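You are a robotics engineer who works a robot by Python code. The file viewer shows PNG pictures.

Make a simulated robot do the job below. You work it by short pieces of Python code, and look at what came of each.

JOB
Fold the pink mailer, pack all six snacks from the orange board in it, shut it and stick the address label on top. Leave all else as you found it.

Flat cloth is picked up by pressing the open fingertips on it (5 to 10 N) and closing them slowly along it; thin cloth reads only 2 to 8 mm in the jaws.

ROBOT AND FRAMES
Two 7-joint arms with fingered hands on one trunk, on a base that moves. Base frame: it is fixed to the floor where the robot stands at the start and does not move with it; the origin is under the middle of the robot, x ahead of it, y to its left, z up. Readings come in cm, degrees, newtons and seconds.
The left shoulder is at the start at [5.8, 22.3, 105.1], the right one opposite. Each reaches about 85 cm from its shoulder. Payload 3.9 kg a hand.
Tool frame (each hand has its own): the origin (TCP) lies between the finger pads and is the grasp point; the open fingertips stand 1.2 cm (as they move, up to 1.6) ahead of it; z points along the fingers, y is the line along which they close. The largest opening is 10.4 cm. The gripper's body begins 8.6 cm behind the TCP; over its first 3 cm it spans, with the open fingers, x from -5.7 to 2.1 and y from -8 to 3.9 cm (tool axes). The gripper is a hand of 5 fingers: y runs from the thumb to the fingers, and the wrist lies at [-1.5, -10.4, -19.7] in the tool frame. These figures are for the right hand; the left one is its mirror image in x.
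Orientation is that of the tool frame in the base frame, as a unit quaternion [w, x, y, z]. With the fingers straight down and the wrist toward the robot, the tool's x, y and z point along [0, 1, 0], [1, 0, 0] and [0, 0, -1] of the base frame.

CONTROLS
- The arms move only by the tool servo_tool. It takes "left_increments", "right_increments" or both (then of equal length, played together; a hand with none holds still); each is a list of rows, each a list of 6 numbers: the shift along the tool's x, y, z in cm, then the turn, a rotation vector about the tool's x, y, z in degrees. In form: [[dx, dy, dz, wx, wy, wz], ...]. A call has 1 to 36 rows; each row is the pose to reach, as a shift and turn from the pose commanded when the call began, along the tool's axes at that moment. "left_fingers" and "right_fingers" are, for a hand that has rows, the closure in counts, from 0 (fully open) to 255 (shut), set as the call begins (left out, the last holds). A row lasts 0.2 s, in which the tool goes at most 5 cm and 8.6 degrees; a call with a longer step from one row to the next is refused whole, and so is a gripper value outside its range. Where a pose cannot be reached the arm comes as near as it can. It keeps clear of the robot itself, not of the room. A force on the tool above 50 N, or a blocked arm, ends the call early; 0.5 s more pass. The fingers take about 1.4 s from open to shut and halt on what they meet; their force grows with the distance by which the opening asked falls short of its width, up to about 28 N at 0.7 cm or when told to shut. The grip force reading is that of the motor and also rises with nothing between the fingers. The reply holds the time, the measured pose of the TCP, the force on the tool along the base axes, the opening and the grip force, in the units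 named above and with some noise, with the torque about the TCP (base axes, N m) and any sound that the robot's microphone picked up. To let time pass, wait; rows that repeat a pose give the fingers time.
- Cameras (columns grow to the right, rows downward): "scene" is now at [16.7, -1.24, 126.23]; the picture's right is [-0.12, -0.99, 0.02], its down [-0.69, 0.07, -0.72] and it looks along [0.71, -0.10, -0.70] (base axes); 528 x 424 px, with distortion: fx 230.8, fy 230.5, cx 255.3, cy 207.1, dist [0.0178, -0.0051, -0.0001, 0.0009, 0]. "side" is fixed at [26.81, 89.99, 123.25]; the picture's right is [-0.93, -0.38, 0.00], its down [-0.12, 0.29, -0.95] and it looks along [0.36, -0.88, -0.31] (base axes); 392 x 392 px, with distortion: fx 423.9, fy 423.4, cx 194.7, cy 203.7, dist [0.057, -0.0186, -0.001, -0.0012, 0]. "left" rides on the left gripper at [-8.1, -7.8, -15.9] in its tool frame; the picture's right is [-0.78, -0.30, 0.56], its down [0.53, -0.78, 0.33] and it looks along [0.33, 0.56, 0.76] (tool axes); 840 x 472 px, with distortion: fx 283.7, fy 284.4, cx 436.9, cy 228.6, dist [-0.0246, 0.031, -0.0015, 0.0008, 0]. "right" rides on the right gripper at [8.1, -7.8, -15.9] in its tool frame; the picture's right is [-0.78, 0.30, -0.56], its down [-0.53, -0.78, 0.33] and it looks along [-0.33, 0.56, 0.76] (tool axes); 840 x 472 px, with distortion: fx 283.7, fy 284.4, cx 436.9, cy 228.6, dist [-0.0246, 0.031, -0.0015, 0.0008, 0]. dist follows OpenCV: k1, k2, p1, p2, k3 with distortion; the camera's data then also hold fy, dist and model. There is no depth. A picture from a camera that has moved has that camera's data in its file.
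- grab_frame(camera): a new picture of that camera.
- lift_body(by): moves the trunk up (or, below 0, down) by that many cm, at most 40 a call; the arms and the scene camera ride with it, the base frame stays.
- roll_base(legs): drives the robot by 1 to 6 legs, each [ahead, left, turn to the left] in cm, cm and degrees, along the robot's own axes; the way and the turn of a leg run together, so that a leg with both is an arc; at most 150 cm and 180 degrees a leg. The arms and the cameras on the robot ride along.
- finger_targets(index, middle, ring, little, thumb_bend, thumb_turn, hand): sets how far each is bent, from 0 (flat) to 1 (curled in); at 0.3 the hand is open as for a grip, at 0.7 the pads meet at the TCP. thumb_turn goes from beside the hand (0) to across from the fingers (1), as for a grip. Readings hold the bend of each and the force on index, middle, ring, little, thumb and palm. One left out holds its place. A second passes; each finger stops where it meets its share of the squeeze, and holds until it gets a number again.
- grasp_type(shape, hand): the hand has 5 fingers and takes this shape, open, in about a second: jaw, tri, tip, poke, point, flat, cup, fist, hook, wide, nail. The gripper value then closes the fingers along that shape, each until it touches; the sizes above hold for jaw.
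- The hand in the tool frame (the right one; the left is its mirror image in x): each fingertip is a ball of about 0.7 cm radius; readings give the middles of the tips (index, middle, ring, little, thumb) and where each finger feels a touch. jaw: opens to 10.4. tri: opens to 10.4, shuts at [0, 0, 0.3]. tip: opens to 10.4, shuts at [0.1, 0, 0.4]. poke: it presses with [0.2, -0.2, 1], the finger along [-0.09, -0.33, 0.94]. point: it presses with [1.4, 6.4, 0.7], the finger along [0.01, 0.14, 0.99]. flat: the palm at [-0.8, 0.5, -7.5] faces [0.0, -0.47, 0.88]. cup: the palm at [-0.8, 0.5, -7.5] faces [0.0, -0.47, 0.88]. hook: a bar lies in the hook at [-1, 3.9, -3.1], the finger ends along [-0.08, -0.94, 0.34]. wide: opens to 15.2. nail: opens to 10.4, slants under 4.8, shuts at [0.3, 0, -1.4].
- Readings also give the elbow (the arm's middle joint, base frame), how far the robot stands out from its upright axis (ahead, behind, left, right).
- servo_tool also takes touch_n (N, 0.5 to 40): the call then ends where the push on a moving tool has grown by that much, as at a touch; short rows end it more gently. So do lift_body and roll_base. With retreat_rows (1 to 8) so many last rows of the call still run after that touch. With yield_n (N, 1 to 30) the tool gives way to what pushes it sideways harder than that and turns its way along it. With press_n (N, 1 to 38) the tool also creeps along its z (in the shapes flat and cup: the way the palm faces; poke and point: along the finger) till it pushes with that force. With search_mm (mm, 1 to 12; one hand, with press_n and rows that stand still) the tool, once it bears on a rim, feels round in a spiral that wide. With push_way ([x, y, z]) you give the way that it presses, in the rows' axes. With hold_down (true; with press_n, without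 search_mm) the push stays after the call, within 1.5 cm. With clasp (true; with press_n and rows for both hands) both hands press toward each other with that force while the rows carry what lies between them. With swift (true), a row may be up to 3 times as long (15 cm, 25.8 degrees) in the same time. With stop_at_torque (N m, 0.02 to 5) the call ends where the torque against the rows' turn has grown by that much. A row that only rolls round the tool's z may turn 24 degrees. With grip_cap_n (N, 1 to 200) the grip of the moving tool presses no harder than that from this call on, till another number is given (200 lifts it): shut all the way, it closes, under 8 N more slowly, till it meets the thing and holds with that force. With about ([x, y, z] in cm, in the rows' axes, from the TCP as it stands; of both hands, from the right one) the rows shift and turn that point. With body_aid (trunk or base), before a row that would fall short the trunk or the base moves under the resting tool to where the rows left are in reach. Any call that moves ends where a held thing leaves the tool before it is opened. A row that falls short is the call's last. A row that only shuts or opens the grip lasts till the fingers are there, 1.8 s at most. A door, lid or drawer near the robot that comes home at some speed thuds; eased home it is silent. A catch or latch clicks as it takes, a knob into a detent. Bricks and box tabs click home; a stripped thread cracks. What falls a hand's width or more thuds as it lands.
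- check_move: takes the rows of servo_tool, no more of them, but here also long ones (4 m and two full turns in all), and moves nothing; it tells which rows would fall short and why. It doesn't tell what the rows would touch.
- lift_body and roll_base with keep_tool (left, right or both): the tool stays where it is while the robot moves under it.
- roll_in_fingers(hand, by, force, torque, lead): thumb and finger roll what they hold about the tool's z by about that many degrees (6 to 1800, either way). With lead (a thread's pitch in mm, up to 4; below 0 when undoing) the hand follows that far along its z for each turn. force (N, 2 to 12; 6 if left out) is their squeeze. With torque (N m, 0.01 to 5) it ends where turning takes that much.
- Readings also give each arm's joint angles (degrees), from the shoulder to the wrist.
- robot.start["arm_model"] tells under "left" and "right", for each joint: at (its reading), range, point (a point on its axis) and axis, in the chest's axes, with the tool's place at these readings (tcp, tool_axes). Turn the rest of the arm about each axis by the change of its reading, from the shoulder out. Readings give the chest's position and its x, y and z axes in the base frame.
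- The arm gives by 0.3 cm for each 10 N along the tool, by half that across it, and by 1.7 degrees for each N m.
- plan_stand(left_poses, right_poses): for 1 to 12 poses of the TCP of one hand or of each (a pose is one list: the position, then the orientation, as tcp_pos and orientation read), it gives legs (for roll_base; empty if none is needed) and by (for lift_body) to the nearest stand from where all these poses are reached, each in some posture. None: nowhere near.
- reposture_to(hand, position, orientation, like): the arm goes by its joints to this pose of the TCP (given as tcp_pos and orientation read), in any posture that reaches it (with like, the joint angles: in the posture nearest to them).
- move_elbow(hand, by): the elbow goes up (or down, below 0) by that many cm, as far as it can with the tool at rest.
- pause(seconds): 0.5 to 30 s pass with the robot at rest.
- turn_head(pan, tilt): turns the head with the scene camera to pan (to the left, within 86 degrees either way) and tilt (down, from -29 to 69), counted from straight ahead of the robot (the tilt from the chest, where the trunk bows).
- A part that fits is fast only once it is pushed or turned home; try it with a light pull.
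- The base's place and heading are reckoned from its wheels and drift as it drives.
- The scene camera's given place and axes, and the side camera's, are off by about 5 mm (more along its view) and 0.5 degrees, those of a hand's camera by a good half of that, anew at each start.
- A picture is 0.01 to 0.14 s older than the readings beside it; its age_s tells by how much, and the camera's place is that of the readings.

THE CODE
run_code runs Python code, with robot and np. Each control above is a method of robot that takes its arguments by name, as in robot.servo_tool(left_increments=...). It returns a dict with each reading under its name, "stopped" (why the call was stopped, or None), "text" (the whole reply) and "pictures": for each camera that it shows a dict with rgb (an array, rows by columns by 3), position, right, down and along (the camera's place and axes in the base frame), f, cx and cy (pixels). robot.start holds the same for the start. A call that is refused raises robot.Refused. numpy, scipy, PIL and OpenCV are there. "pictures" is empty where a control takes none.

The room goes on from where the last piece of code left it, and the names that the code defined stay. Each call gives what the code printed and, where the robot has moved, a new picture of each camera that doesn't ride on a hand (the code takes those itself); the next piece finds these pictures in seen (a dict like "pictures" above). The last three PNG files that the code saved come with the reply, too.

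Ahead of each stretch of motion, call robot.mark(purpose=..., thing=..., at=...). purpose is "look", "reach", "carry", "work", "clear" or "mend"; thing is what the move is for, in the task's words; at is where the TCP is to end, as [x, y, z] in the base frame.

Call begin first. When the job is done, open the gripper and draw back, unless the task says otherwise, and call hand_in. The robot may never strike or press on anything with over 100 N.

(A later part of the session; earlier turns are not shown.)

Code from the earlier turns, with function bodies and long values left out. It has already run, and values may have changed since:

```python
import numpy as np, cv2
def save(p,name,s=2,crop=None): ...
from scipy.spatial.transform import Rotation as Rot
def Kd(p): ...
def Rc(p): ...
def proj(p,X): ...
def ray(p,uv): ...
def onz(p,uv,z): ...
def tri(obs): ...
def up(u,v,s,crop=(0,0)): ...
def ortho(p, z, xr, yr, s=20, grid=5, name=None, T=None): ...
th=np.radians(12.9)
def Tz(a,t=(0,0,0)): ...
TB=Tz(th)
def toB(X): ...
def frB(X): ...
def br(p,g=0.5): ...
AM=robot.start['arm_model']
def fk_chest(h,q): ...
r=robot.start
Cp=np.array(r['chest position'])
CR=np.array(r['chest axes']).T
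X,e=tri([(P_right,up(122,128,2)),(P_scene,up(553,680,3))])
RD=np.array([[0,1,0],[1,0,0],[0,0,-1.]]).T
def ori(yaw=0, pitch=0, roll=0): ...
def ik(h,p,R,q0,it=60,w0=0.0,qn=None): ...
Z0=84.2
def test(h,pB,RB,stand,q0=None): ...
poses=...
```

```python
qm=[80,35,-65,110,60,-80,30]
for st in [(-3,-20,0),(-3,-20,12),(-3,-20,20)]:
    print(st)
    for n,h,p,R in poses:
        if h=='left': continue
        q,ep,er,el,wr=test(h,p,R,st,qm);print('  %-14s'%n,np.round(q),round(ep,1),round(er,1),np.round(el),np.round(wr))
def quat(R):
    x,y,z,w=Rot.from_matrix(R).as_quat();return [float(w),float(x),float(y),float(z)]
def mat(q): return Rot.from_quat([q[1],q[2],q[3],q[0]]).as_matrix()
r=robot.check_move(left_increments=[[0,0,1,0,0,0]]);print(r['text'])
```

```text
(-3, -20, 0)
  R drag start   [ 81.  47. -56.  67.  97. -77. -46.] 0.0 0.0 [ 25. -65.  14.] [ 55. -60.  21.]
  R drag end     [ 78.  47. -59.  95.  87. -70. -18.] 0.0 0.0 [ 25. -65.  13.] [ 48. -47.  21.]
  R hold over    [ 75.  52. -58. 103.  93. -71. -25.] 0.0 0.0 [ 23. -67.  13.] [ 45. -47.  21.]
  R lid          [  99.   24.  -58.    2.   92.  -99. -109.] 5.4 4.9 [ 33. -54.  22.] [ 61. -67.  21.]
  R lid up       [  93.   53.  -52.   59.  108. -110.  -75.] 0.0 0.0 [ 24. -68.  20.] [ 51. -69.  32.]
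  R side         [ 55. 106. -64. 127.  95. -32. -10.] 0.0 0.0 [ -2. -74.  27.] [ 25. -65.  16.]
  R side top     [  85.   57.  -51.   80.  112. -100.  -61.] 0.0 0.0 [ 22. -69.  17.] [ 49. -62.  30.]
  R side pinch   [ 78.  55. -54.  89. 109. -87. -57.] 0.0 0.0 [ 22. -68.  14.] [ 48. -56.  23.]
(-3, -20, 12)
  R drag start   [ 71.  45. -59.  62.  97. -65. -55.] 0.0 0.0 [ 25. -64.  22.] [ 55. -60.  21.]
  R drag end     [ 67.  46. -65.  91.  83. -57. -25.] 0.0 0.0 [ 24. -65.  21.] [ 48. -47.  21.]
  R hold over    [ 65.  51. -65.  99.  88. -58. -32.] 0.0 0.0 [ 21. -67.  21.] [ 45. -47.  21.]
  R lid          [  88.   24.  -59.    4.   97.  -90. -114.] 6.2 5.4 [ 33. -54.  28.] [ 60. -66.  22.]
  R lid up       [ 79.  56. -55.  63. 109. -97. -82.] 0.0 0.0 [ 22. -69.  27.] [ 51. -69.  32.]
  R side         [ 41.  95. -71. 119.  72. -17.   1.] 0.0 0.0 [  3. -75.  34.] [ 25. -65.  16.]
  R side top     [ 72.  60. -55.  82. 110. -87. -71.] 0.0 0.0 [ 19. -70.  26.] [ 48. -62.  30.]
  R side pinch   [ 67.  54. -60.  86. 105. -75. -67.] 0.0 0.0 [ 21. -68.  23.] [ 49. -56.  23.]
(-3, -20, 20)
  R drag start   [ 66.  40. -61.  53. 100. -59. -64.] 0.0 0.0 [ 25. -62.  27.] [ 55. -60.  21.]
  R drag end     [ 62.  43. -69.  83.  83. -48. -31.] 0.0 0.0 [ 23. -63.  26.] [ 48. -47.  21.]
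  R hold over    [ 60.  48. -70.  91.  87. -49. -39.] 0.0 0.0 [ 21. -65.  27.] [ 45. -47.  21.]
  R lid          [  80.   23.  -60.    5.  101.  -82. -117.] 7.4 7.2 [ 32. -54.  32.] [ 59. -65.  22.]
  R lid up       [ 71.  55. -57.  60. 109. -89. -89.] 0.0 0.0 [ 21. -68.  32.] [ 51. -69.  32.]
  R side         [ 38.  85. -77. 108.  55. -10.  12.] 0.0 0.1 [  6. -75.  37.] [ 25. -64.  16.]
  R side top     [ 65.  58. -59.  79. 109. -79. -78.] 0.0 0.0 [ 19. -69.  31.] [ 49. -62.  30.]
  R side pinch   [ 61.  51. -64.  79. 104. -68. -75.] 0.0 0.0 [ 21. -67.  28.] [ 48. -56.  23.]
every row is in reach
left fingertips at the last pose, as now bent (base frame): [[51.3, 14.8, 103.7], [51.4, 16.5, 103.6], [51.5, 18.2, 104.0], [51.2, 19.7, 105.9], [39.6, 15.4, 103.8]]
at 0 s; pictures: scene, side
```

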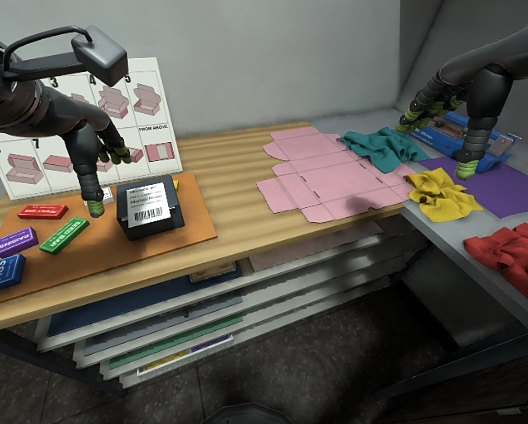

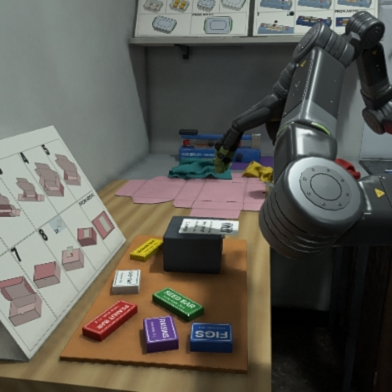

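```python
S={}
def upd(r,show=True,hands=('left','right')):
    S.update({k:v for k,v in r.items() if k not in('pictures',)})
    if show:
        print('t',r.get('time'),'stopped:',r.get('stopped'))
        known=set(robot.start.keys())
        for k in r:
            if k not in known and k!='pictures': print('  ',k,':',r[k])
        for h in hands:
            if h+'_tcp_pos' in r:
                p,R=pose(h)
                print(' ',h,'B',p,'ypr',ypr(R),'F',TB[:3,:3].T@np.array(r[h+'_force']),'gap',r[h+'_finger_gap'],'ff',r.get(h+'_finger forces'),'q',np.round(r[h+'_joint angles']))
    return r
def pose(h):
    return toB(S[h+'_tcp_pos'])-[0,0,Z0],TB[:3,:3].T@mat(S[h+'_orientation'])
def ypr(R):
    y,r_,p=Rot.from_matrix(R@RD.T).as_euler('ZXY',degrees=True);return np.array([y,-p,r_])
def W(pB): return [float(round(x,2)) for x in frB(np.array(pB,float)+[0,0,Z0])]
def mark(purpose,thing,pB): robot.mark(purpose=purpose,thing=thing,at=W(pB))
mark('reach','pink mailer',(58.5,-49,12))
r=robot.roll_base(legs=[[5.8,-20.4,12.9]]);upd(r);print(r['text'])
r=robot.lift_body(by=10);upd(r)
r=robot.turn_head(pan=-14,tilt=44);upd(r);print(r['text'])
```

```text
t 2.1 stopped: None
  left B [49.08 -6.18 20.68] ypr [-0.4  -0.23  0.11] F [0.16 0.27 0.  ] gap 10.35 ff [0.0, 0.1, 0.1, 0.0, 0.0, 0.0] q [ 102.   38.  -51.  119.   72. -115.   67.]
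  right B [ 44.8  -50.24  26.83] ypr [-0.4  -0.14  0.18] F [-0.61 -0.89 -0.3 ] gap 10.36 ff [0.0, 0.0, 0.1, 0.0, 0.1, 0.0] q [ 108.   59.  -44.  116.  -94.  115. -130.]
time: 2.1
left_tcp_pos: [49.22, 4.93, 104.88]
left_orientation: [-0.002, 0.626, 0.78, -0.001]
left_force: [0.1, 0.3, 0.0]
left_moment: [0.02, -0.03, 0.0]
left_finger_gap: 10.35
left_grip_force: 0.1
left_shape: jaw
left_bend: [0.3, 0.3, 0.3, 0.3, 0.3, 0.97]
left_finger forces: [0.0, 0.1, 0.1, 0.0, 0.0, 0.0]
left_fingertips: [[-0.64, 5.78, 0.32], [1.1, 5.92, 0.38], [2.76, 5.97, 0.03], [4.33, 5.72, -1.88], [-0.05, -5.86, 0.2]]
left_joint angles: [101.7, 38.5, -50.9, 118.6, 72.2, -115.3, 66.7]
left_elbow: [30.4, 27.69, 107.07]
right_tcp_pos: [54.89, -38.97, 111.03]
right_orientation: [-0.002, 0.626, 0.78, 0.0]
right_force: [-0.4, -1.0, -0.3]
right_moment: [0.0, -0.04, 0.03]
right_finger_gap: 10.36
right_grip_force: 0.2
right_shape: jaw
right_bend: [0.3, 0.3, 0.3, 0.3, 0.3, 0.97]
right_finger forces: [0.0, 0.0, 0.1, 0.0, 0.1, 0.0]
right_fingertips: [[0.59, 5.83, 0.26], [-1.15, 5.91, 0.37], [-2.76, 5.89, -0.03], [-4.33, 5.71, -1.89], [0.0, -5.88, 0.26]]
right_joint angles: [108.2, 59.2, -43.7, 115.9, -94.0, 115.1, -130.0]
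right_elbow: [41.45, -63.53, 109.19]
trunk travel left (down, up): [-17.5, 21.6]
robot x, y, heading: [8.1, -20.21, 12.4]
stands out: [53.2, 42.4, 49.0, 57.8]
chest position: [9.98, -19.67, 105.68]
chest axes: [[0.9621, 0.2144, -0.1684], [-0.2172, 0.9761, 0.0014], [0.1647, 0.0352, 0.9857]]
head pan, tilt: [-7.3, 34.7]
t 3.9 stopped: None
  left B [49.   -6.14 30.65] ypr [-0.4  -0.16  0.02] F [-0.22 -0.97 -0.4 ] gap 10.35 ff [0.1, 0.0, 0.1, 0.1, 0.0, 0.0] q [  89.   36.  -48.  114.   64. -115.   60.]
  right B [ 44.8  -50.04  36.71] ypr [-0.4  -0.16  0.02] F [-0.35 -0.64 -0.1 ] gap 10.36 ff [0.1, 0.0, 0.0, 0.1, 0.1, 0.0] q [  98.   57.  -44.  112. -100.  113. -134.]
t 5.0 stopped: None
  left B [49.1  -6.2  30.62] ypr [-0.24  0.09  0.07] F [ 0.   0.  -0.1] gap 10.35 ff [0.0, 0.0, 0.1, 0.1, 0.0, 0.0] q [  90.   35.  -48.  114.   64. -115.   60.]
  right B [ 44.71 -50.25  36.87] ypr [-0.4   0.02  0.16] F [-0.02 -0.1   0.  ] gap 10.36 ff [0.0, 0.0, 0.0, 0.0, 0.0, 0.0] q [  98.   57.  -44.  112. -100.  113. -134.]
time: 5.0
left_tcp_pos: [49.24, 4.92, 114.82]
left_orientation: [0.0, 0.625, 0.781, 0.001]
left_force: [0.0, 0.0, -0.1]
left_moment: [-0.03, 0.02, -0.03]
left_finger_gap: 10.35
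left_grip_force: 0.0
left_shape: jaw
left_bend: [0.3, 0.3, 0.3, 0.3, 0.3, 0.97]
left_finger forces: [0.0, 0.0, 0.1, 0.1, 0.0, 0.0]
left_fingertips: [[-0.64, 5.78, 0.32], [1.1, 5.92, 0.38], [2.76, 5.97, 0.03], [4.33, 5.72, -1.88], [-0.05, -5.86, 0.2]]
left_joint angles: [89.6, 35.4, -48.0, 113.5, 64.4, -115.1, 60.2]
left_elbow: [28.68, 25.71, 115.63]
right_tcp_pos: [54.8, -39.0, 121.07]
right_orientation: [-0.001, 0.626, 0.78, 0.001]
right_force: [0.0, -0.1, 0.0]
right_moment: [0.0, -0.01, -0.03]
right_finger_gap: 10.36
right_grip_force: 0.1
right_shape: jaw
right_bend: [0.3, 0.3, 0.3, 0.3, 0.3, 0.97]
right_finger forces: [0.0, 0.0, 0.0, 0.0, 0.0, 0.0]
right_fingertips: [[0.59, 5.83, 0.26], [-1.15, 5.91, 0.37], [-2.76, 5.89, -0.03], [-4.33, 5.71, -1.89], [0.0, -5.88, 0.26]]
right_joint angles: [97.9, 56.7, -44.0, 111.9, -99.8, 112.9, -133.7]
right_elbow: [39.63, -63.05, 119.02]
trunk travel left (down, up): [-27.5, 11.6]
robot x, y, heading: [8.1, -20.21, 12.5]
stands out: [53.2, 38.0, 47.7, 57.0]
chest position: [6.65, -20.37, 116.18]
chest axes: [[0.9749, 0.2171, -0.0498], [-0.2173, 0.9761, 0.0006], [0.0487, 0.0102, 0.9988]]
head pan, tilt: [-14.0, 43.9]
at 5 s; pictures: scene, side
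```

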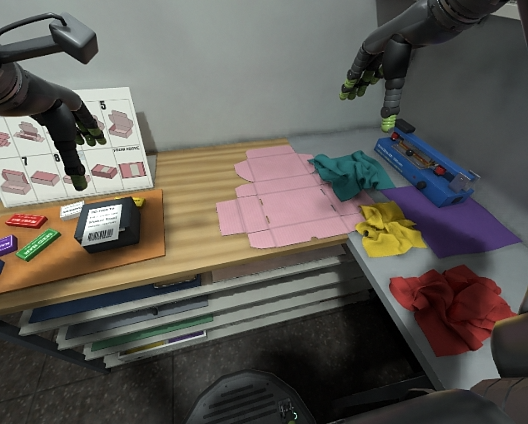

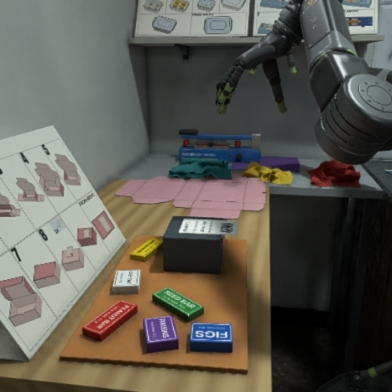

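```python
def camB(p):
    q=dict(p);R=TB[:3,:3].T
    q['position']=toB(p['position'])-[0,0,Z0]
    for k in('right','down','along'): q[k]=R@np.array(p[k])
    return q
def grab(c,n=1):
    ims=[];
    for i in range(n):
        p=robot.grab_frame(camera=c)['pictures'][c];ims.append(p['rgb'].astype(np.float32))
    p=dict(p);p['rgb']=np.clip(np.mean(ims,0)+.5,0,255).astype(np.uint8)
    return camB(p)
HIST=[]
def grabs(n=3,cams=('scene','side','left','right')):
    d={c:grab(c,n) for c in cams};d['S']=dict(S);HIST.append(d);return d
G=grabs()
ortho(G['scene'],0.15,(30,105),(-85,15),15,name='o1.png')
ortho(G['right'],0.15,(30,105),(-85,15),15,name='o2.png')
ortho(G['left'],0.15,(30,105),(-85,15),15,name='o3.png');
print(G['scene']['position'])
```

```text
[ 13.14 -23.44  52.8 ]
at 5 s; pictures: o1.png, o2.png, o3.png
```

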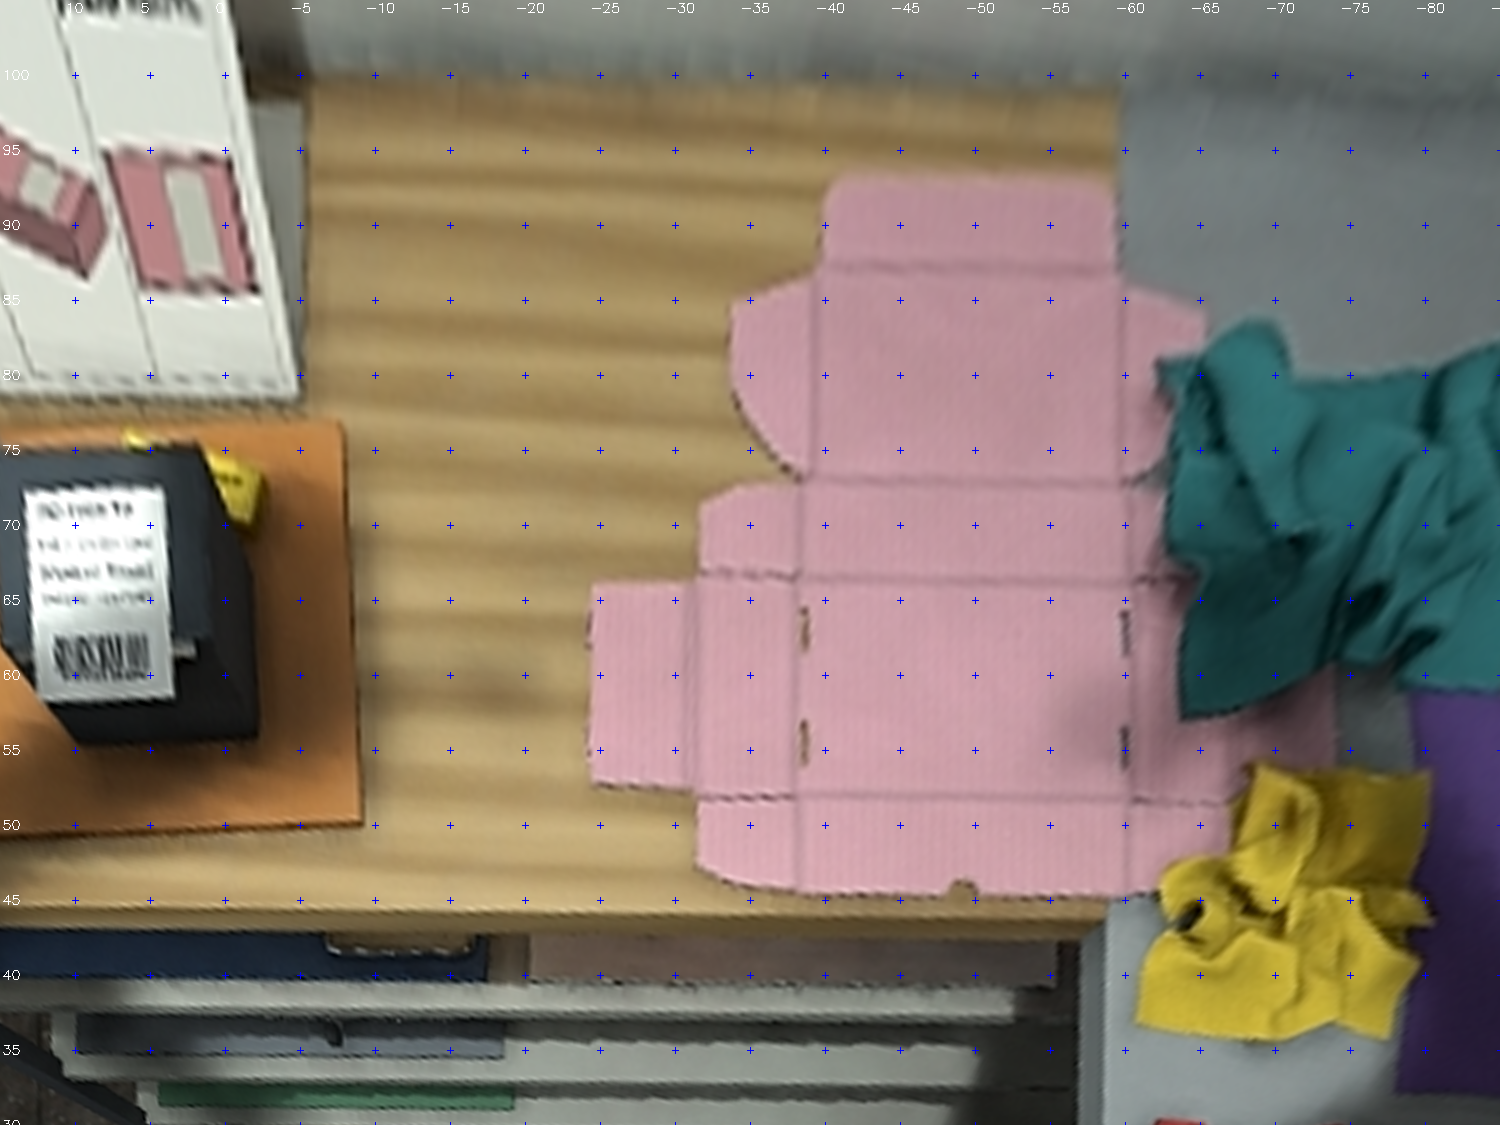

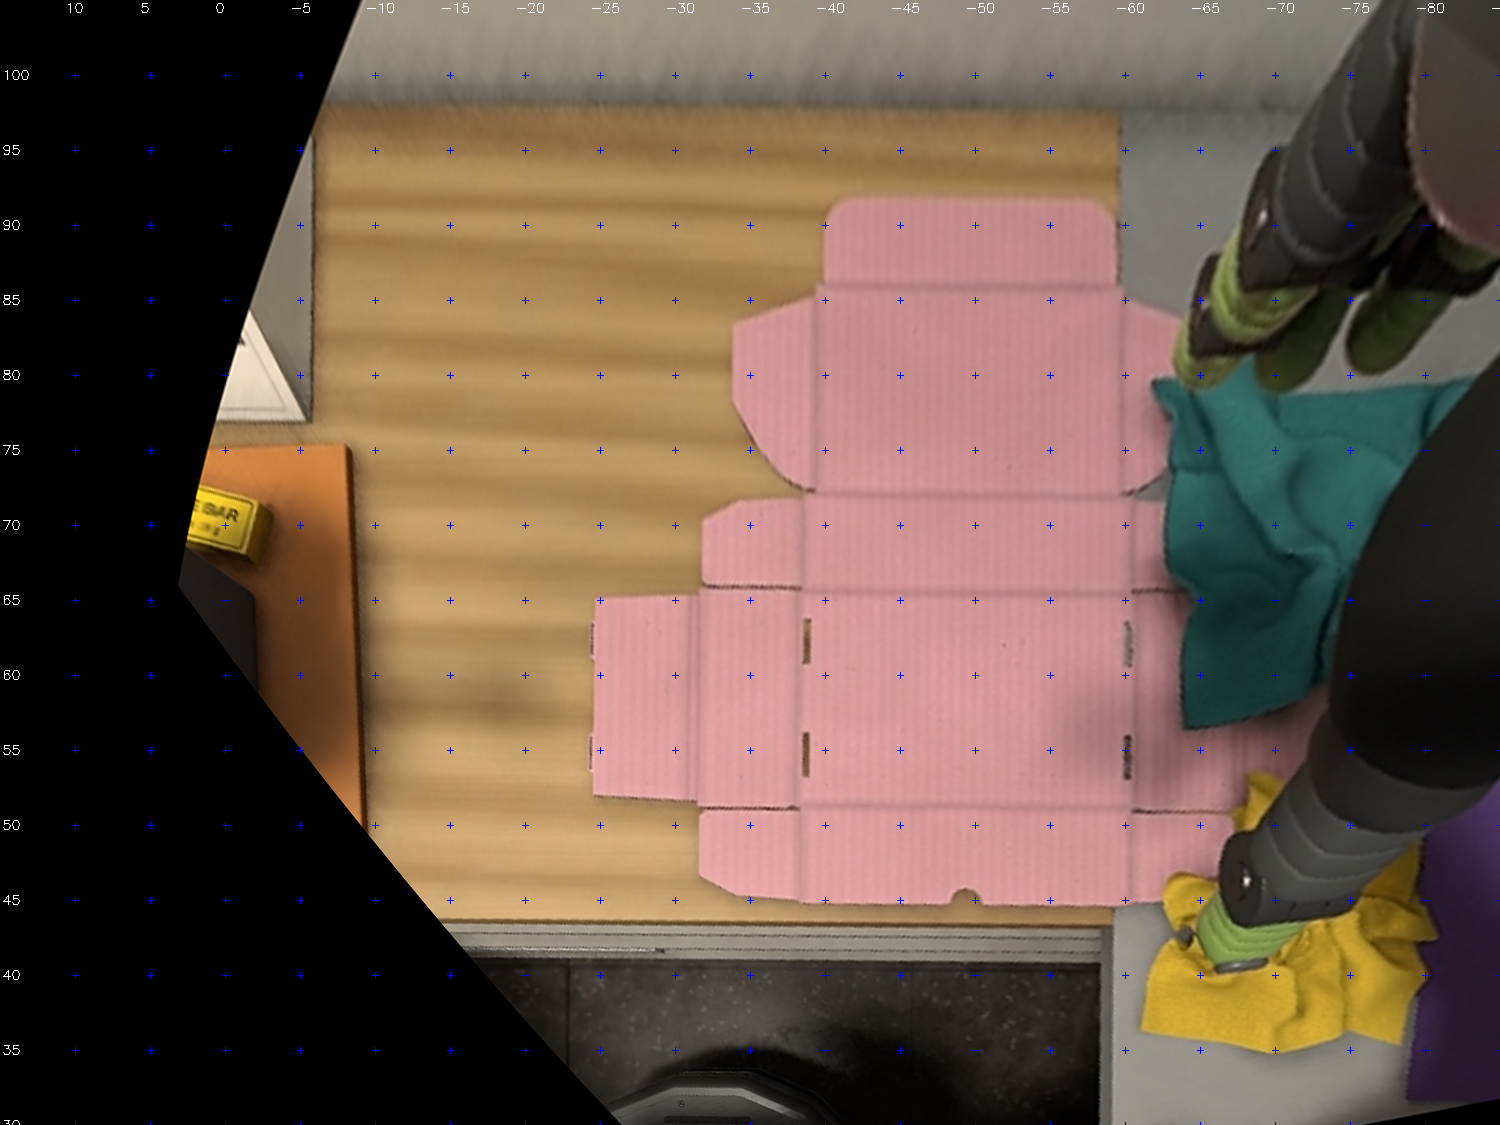

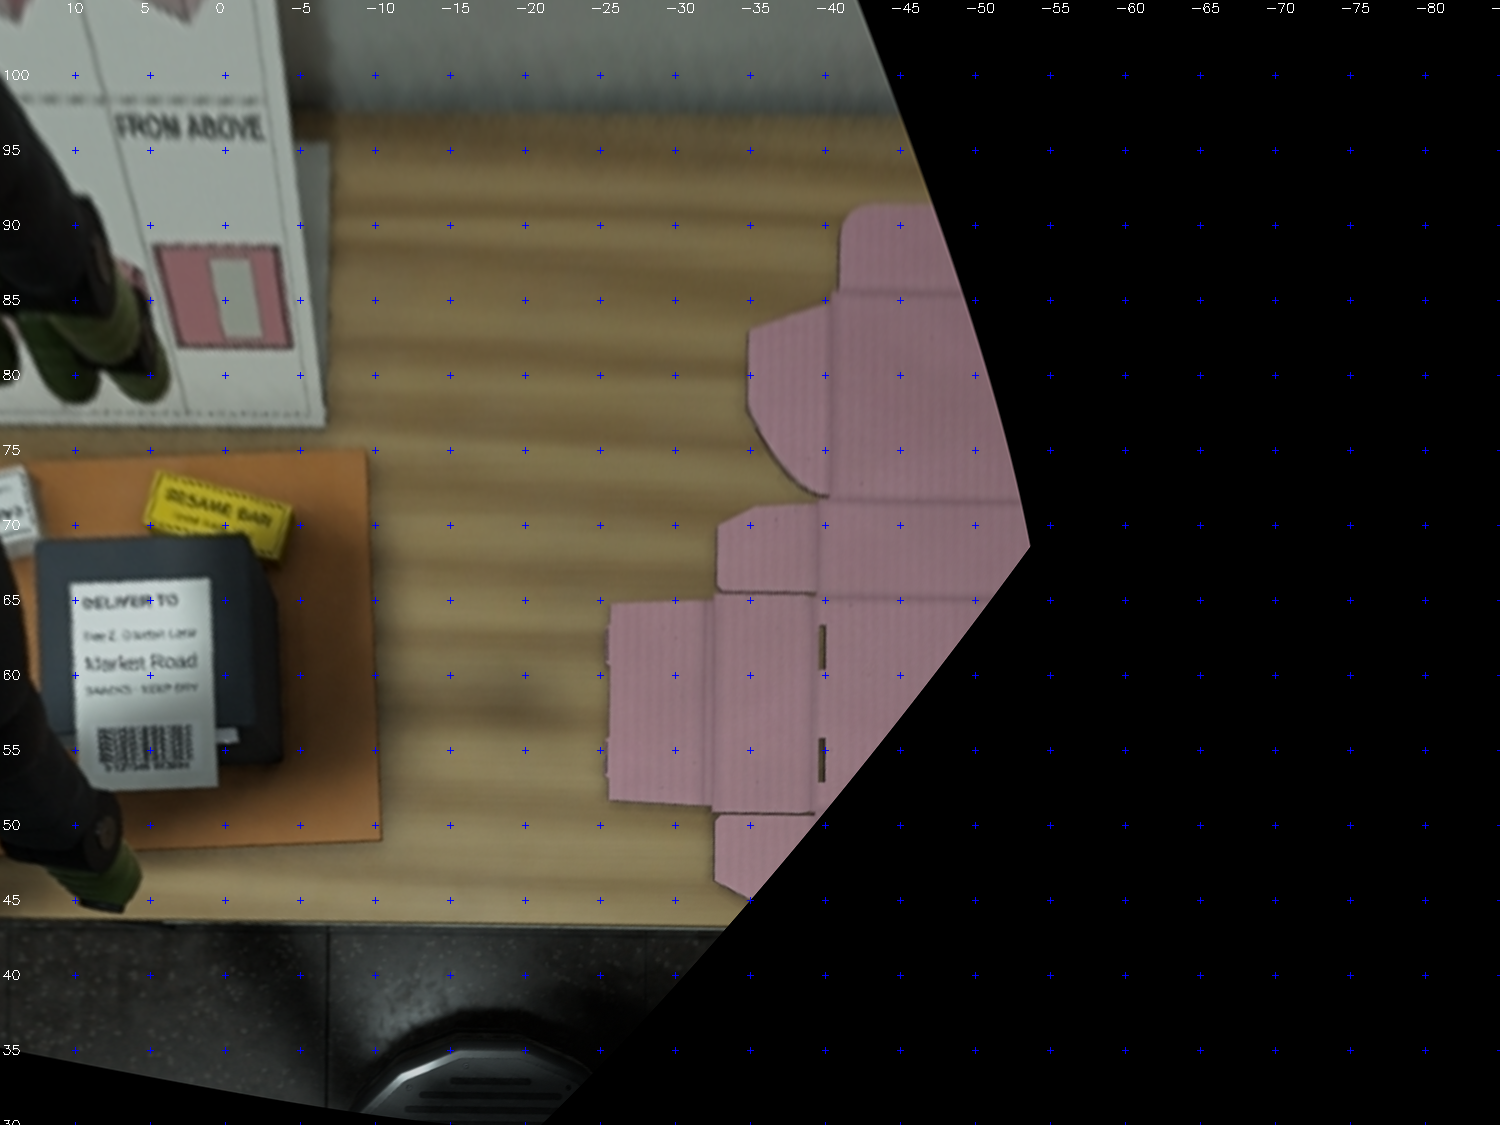

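```python
from scipy.interpolate import PchipInterpolator, CubicSpline
from scipy.spatial.transform import Slerp
TB=Tz(np.radians(12.45))
G0=G
r=robot.grab_frame(camera='scene');print([k for k in r.keys()][:12])
def refresh(n=4):
    rs=[robot.grab_frame(camera='side') for i in range(n)]
    if 'left_tcp_pos' not in rs[0]: return
    S.update({k:v for k,v in rs[-1].items() if k!='pictures'})
    for h in('left','right'):
        S[h+'_tcp_pos']=np.mean([r[h+'_tcp_pos'] for r in rs],0)
        S[h+'_force']=np.mean([r[h+'_force'] for r in rs],0)
        S[h+'_orientation']=quat(Rot.from_matrix([mat(r[h+'_orientation']) for r in rs]).mean().as_matrix())
def incs(h,poses,base=None):
    p0,R0=base if base is not None else pose(h)
    return [[float(round(x,3)) for x in np.r_[R0.T@(np.array(p)-p0),np.degrees(Rot.from_matrix(R0.T@R).as_rotvec())]] for p,R in poses]
def spline(start,wps,v=3.5,w=7.0,n=None,ease=True,lin=False):
    P=[np.array(start[0],float)]+[np.array(p,float) for p,R in wps];Rs=[start[1]]+[R for p,R in wps]
    d=[max(np.linalg.norm(P[i+1]-P[i])/v,np.degrees(Rot.from_matrix(Rs[i].T@Rs[i+1]).magnitude())/w,1e-3) for i in range(len(P)-1)]
    t=np.r_[0,np.cumsum(d)]
    f=(lambda x:np.array([np.interp(x,t,np.array(P)[:,k]) for k in range(3)]).T) if lin else PchipInterpolator(t,np.array(P))
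    sl=Slerp(t,Rot.from_matrix(Rs))
    tt=np.linspace(0,t[-1],600);pp=f(tt);rr=sl(tt)
    ds=np.maximum(np.linalg.norm(np.diff(pp,axis=0),axis=1)/v,np.degrees((rr[:-1].inv()*rr[1:]).magnitude())/w)+1e-9
    s=np.r_[0,np.cumsum(ds)]
    if n is None: n=int(np.ceil(s[-1]+(1.0 if ease and s[-1]>1.5 else 0)-1e-3))
    n=max(n,1)
    wts=np.ones(n)
    if ease and n>=3: wts[0]=wts[-1]=0.5
    ss=np.cumsum(wts)/wts.sum()*s[-1]
    ti=np.clip(np.interp(ss,s,tt),0,t[-1])
    return list(zip(f(ti),sl(ti).as_matrix()))
def chk(L=None,R=None):
    kw={}
    if L is not None: kw['left_increments']=incs('left',L)
    if R is not None: kw['right_increments']=incs('right',R)
    r=robot.check_move(**kw);print(r['text']);return r
def run(L=None,R=None,lf=None,rf=None,baseL=None,baseR=None,show=True,**kw):
    if L is not None and R is not None:
        n=max(len(L),len(R));L=list(L)+[L[-1]]*(n-len(L));R=list(R)+[R[-1]]*(n-len(R))
    if L is not None: kw['left_increments']=incs('left',L,baseL)
    if R is not None: kw['right_increments']=incs('right',R,baseR)
    if lf is not None: kw['left_fingers']=int(lf)
    if rf is not None: kw['right_fingers']=int(rf)
    r=robot.servo_tool(**kw);upd(r,show);return r
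def tips(h):
    p,R=pose(h);return np.array(S[h+'_fingertips'])@R.T+p
def ikB(h,p,R,q0=None):
    C=toB(S['chest position'])-[0,0,Z0];CRb=TB[:3,:3].T@np.array(S['chest axes']).T
    q,ep,er,pts=ik(h,CRb.T@(np.array(p)-C),CRb.T@R,S[h+'_joint angles'] if q0 is None else q0,it=100)
    return q,ep,er,pts@CRb.T+C
refresh()
pT,RT=np.array([59.6,-52.6,14]),ori(70)
q,ep,er,pts=ikB('right',pT,RT,qm);print(q,ep,er,pts[3])
mark('reach','pink mailer',(59.6,-52.6,1.2))
try:
    r=robot.reposture_to(hand='right',position=W(pT),orientation=quat(TB[:3,:3]@RT),like=[float(x) for x in q]);upd(r)
except robot.Refused as e: print('REFUSED',e)
```

```text
['stopped', 'text', 'taken', 'pictures']
[ 77.08  48.91 -56.94  66.03 102.49 -83.89 -55.77] 0.007934047095309092 0.006265593881458818 [ 28.24 -67.11  26.72]
t 10.8 stopped: None
  left B [49.13 -5.83 30.65] ypr [0.21 0.09 0.07] F [-0.24 -0.15  0.  ] gap 10.35 ff [0.1, 0.0, 0.0, 0.1, 0.1, 0.1] q [  90.   35.  -48.  114.   65. -116.   60.]
  right B [ 59.74 -52.52  14.09] ypr [69.87 -0.11 -0.01] F [-0.09  0.53  0.  ] gap 10.37 ff [0.1, 0.0, 0.0, 0.1, 0.0, 0.0] q [ 78.  50. -58.  67. 103. -84. -55.]
at 11 s; pictures: scene, side
```

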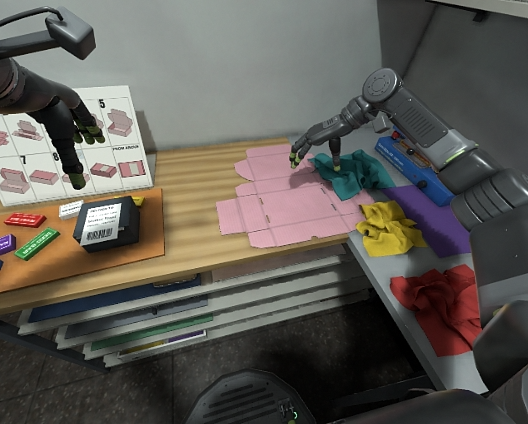

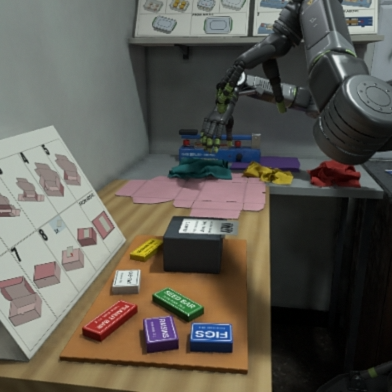

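```python
G=grabs();G1=G
ortho(G['right'],0.15,(35,95),(-80,-15),22,name='o2.png')
save(G['right'],'b.png',2)
save(G['scene'],'a.png',6,(200,50,460,260))
print(tips('right'))
```

```text
[[ 61.19 -46.85  13.82]
 [ 62.85 -47.37  13.71]
 [ 64.36 -47.94  14.11]
 [ 65.77 -48.65  15.97]
 [ 57.72 -58.05  13.84]]
at 11 s; pictures: o2.png, b.png, a.png
```

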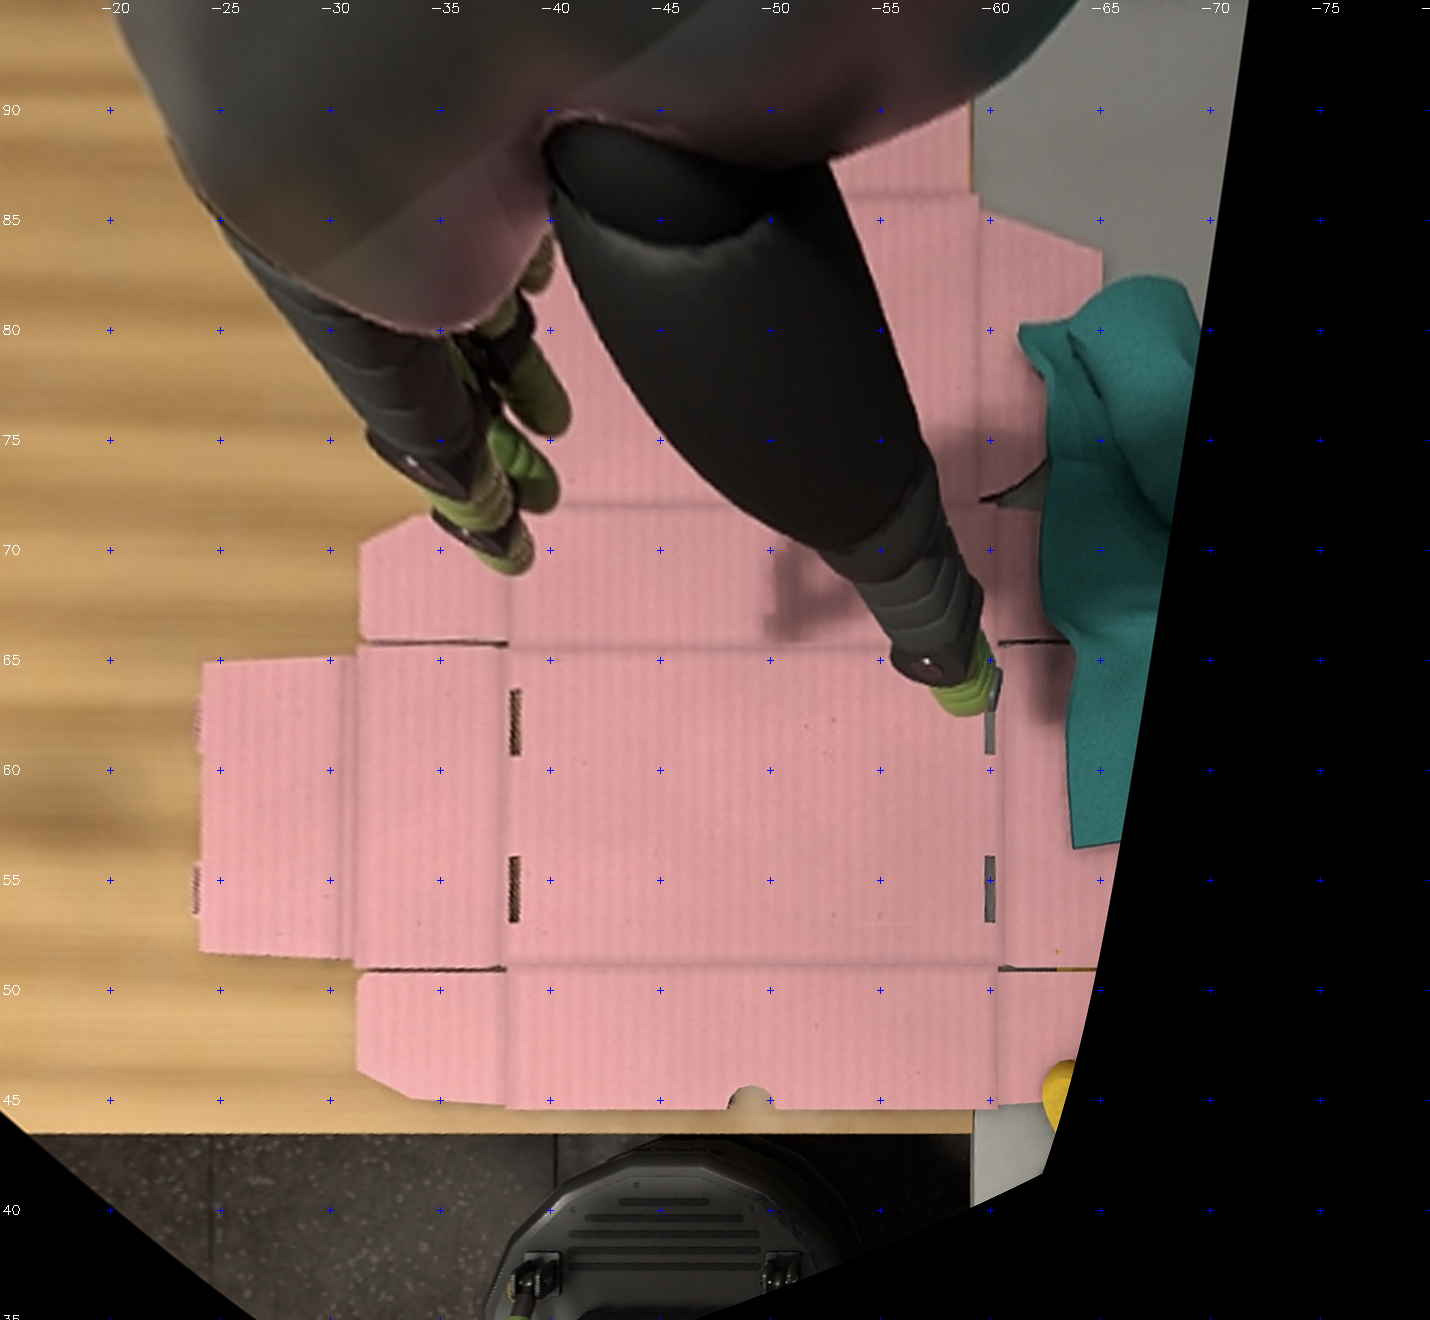

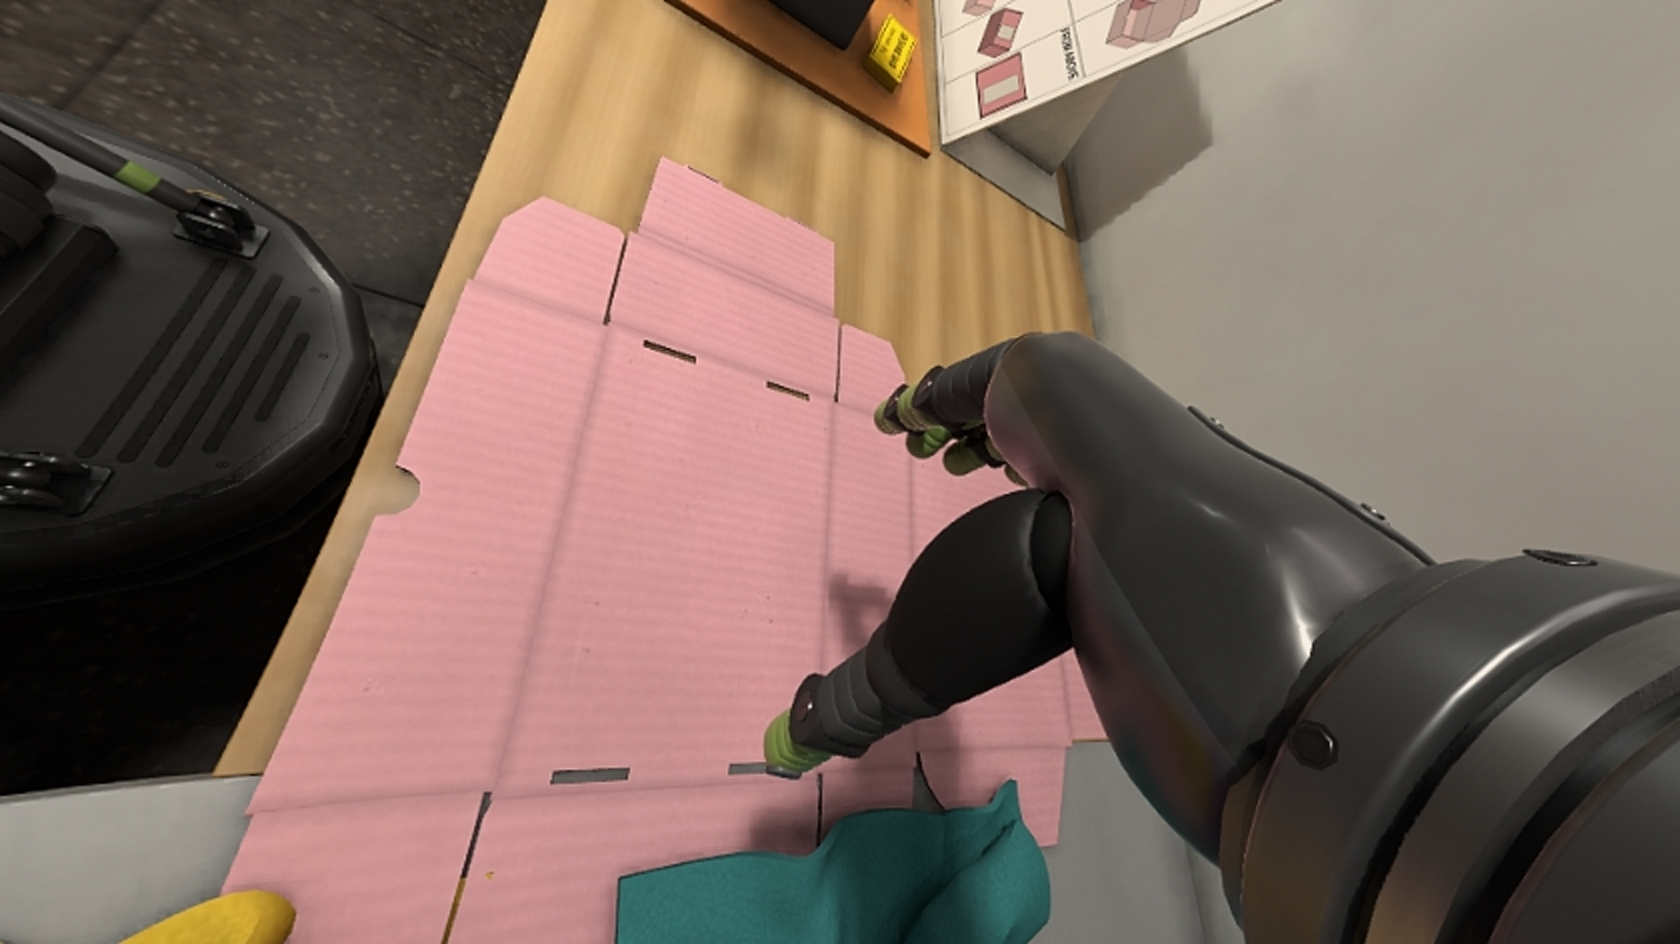

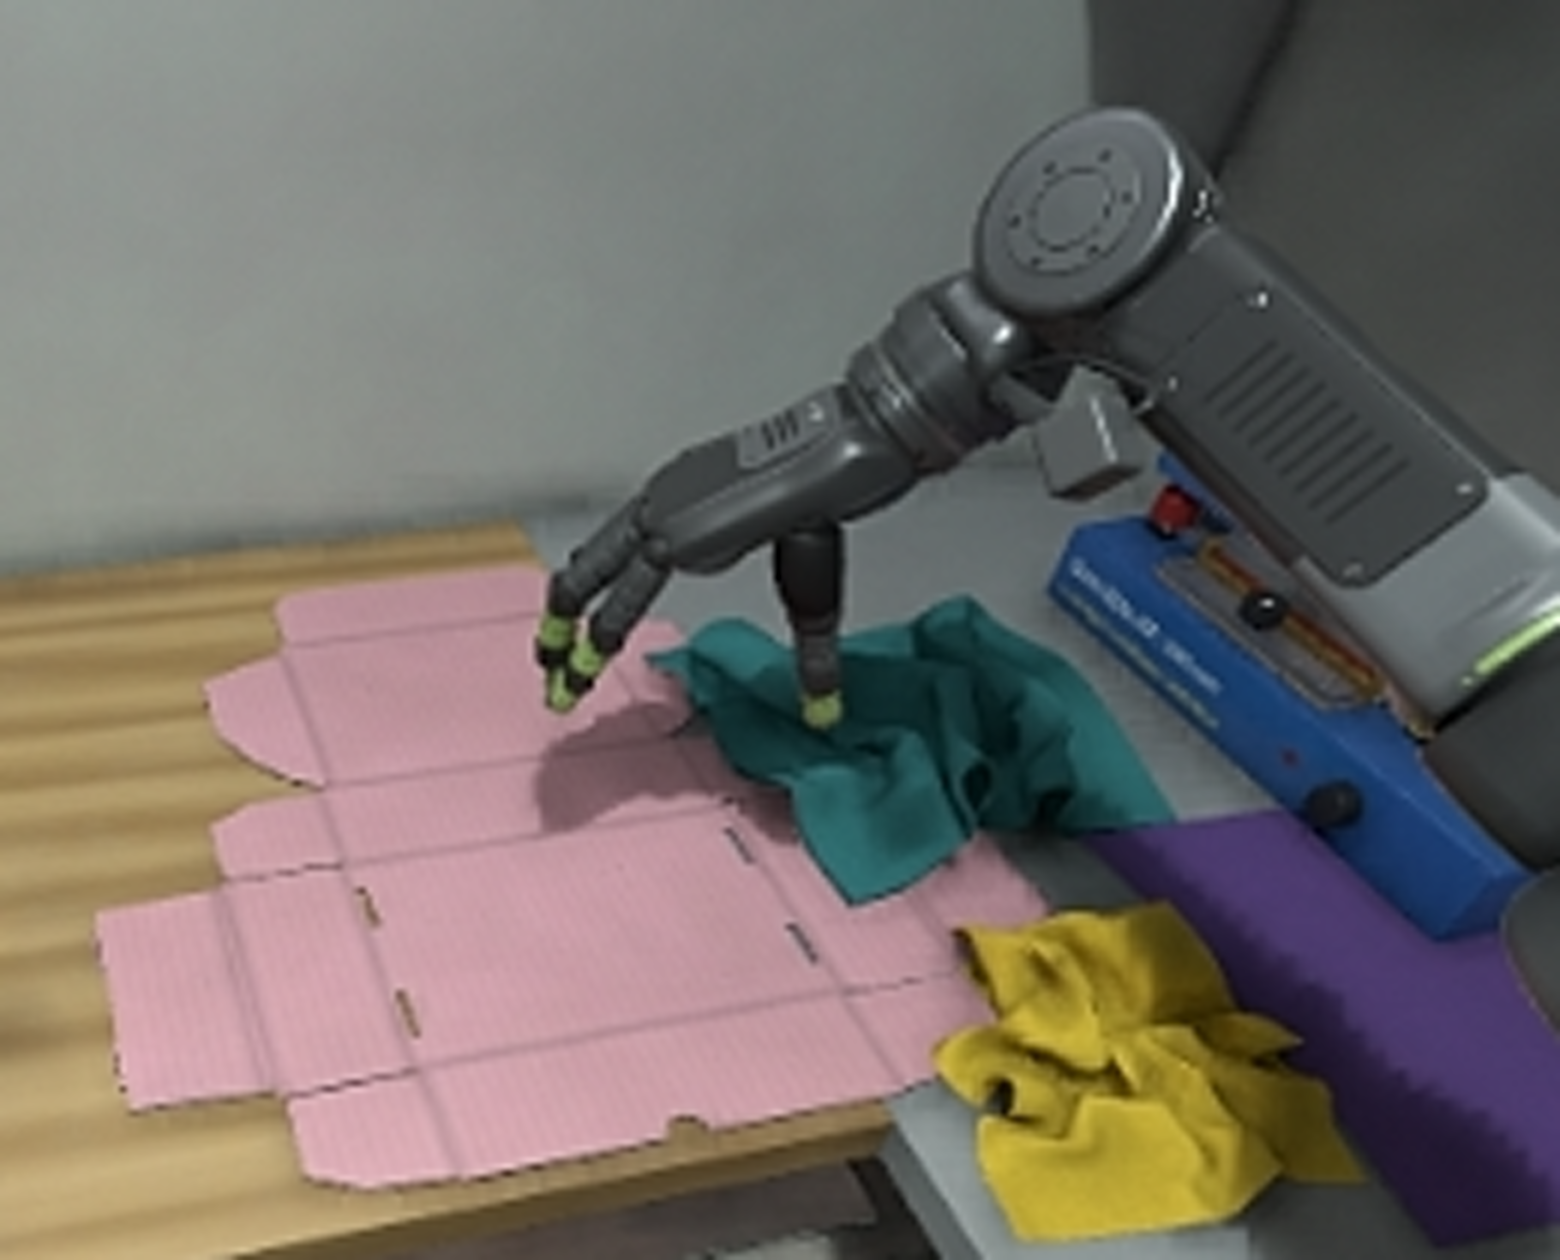

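```python
mark('reach','pink mailer',(59.9,-52.2,1.2))
run(R=spline(pose('right'),[((59.9,-52.2,2.6),ori(70))],v=3.5))
r=run(R=spline(pose('right'),[((59.9,-52.2,0.4),ori(70))],v=0.3,ease=False),touch_n=3)
print(r['text']);print(tips('right'))
```

```text
t 12.2 stopped: None
   right joints allow a turn about the tool's z of : [220.0, -50.0]
  left B [49.13 -5.83 30.65] ypr [0.21 0.09 0.07] F [-0.52  0.42  0.5 ] gap 10.35 ff [0.1, 0.0, 0.0, 0.0, 0.1, 0.1] q [  90.   35.  -48.  114.   65. -116.   60.]
  right B [ 59.73 -52.36   2.52] ypr [69.87 -0.11 -0.01] F [ 0.02  0.1  -0.5 ] gap 10.37 ff [0.0, 0.1, 0.0, 0.1, 0.1, 0.0] q [ 66.  47. -57.  64. 101. -74. -63.]
t 14.1 stopped: stopped in row 7 (right hand): the force on the tool changed by as much as was asked; the commanded pose now lies on the row's line, as far along as the tool got
   right_touch : [None, [-0.94, 6.22, 1.08], None, None, None]
   right joints allow a turn about the tool's z of : [220.0, -40.0]
   stopped in row 7 (right hand) : the force on the tool changed by as much as was asked; the commanded pose now lies on the row's line, as far along as the tool got
  left B [49.13 -5.82 30.63] ypr [0.21 0.09 0.07] F [-0.98 -0.71  0.4 ] gap 10.35 ff [0.0, 0.0, 0.0, 0.1, 0.0, 0.1] q [  90.   35.  -48.  113.   65. -115.   60.]
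  right B [ 59.78 -52.25   1.24] ypr [70.1   0.34  0.14] F [-0.3  -0.45  1.5 ] gap 10.37 ff [0.0, 1.6, 0.0, 0.0, 0.1, 0.0] q [ 64.  46. -57.  62. 101. -73. -65.]
time: 14.1
left_tcp_pos: [49.23, 4.91, 114.83]
left_orientation: [0.0, 0.625, 0.781, 0.001]
left_force: [-0.8, -0.9, 0.4]
left_moment: [-0.01, 0.01, -0.01]
left_finger_gap: 10.35
left_grip_force: 0.1
left_shape: jaw
left_bend: [0.3, 0.3, 0.3, 0.3, 0.3, 0.97]
left_finger forces: [0.0, 0.0, 0.0, 0.1, 0.0, 0.1]
left_fingertips: [[-0.64, 5.78, 0.32], [1.1, 5.92, 0.38], [2.76, 5.97, 0.03], [4.33, 5.72, -1.88], [-0.05, -5.86, 0.2]]
left_joint angles: [90.0, 35.3, -47.8, 113.4, 64.7, -115.4, 60.2]
left_elbow: [28.58, 25.62, 115.75]
right_tcp_pos: [69.64, -38.13, 85.44]
right_orientation: [-0.001, 0.065, 0.998, 0.003]
right_force: [-0.2, -0.5, 1.5]
right_moment: [0.11, -0.02, 0.01]
right_finger_gap: 10.37
right_grip_force: 0.1
right_shape: jaw
right_bend: [0.3, 0.3, 0.3, 0.3, 0.3, 0.97]
right_finger forces: [0.0, 1.6, 0.0, 0.0, 0.1, 0.0]
right_fingertips: [[0.59, 5.83, 0.26], [-1.15, 5.91, 0.37], [-2.76, 5.89, -0.03], [-4.33, 5.71, -1.89], [0.0, -5.88, 0.26]]
right_touch: [-, [-0.94, 6.22, 1.08], -, -, -]
right_joint angles: [64.5, 46.5, -56.9, 62.4, 101.0, -73.1, -64.8]
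right_elbow: [41.02, -58.6, 105.49]
right joints allow a turn about the tool's z of: [220.0, -40.0]
trunk travel left (down, up): [-27.4, 11.7]
robot x, y, heading: [8.1, -20.21, 12.4]
stands out: [63.2, 38.1, 47.7, 52.5]
chest position: [6.73, -20.39, 116.04]
chest axes: [[0.9748, 0.217, -0.0523], [-0.2173, 0.9761, 0.0007], [0.0512, 0.0107, 0.9986]]
head pan, tilt: [-14.0, 43.9]
stopped in row 7 (right hand): the force on the tool changed by as much as was asked; the commanded pose now lies on the row's line, as far along as the tool got
[[ 61.21 -46.56   1.02]
 [ 62.88 -47.08   0.9 ]
 [ 64.38 -47.65   1.3 ]
 [ 65.8  -48.36   3.15]
 [ 57.78 -57.77   0.95]]
at 14 s; pictures: scene, side
```

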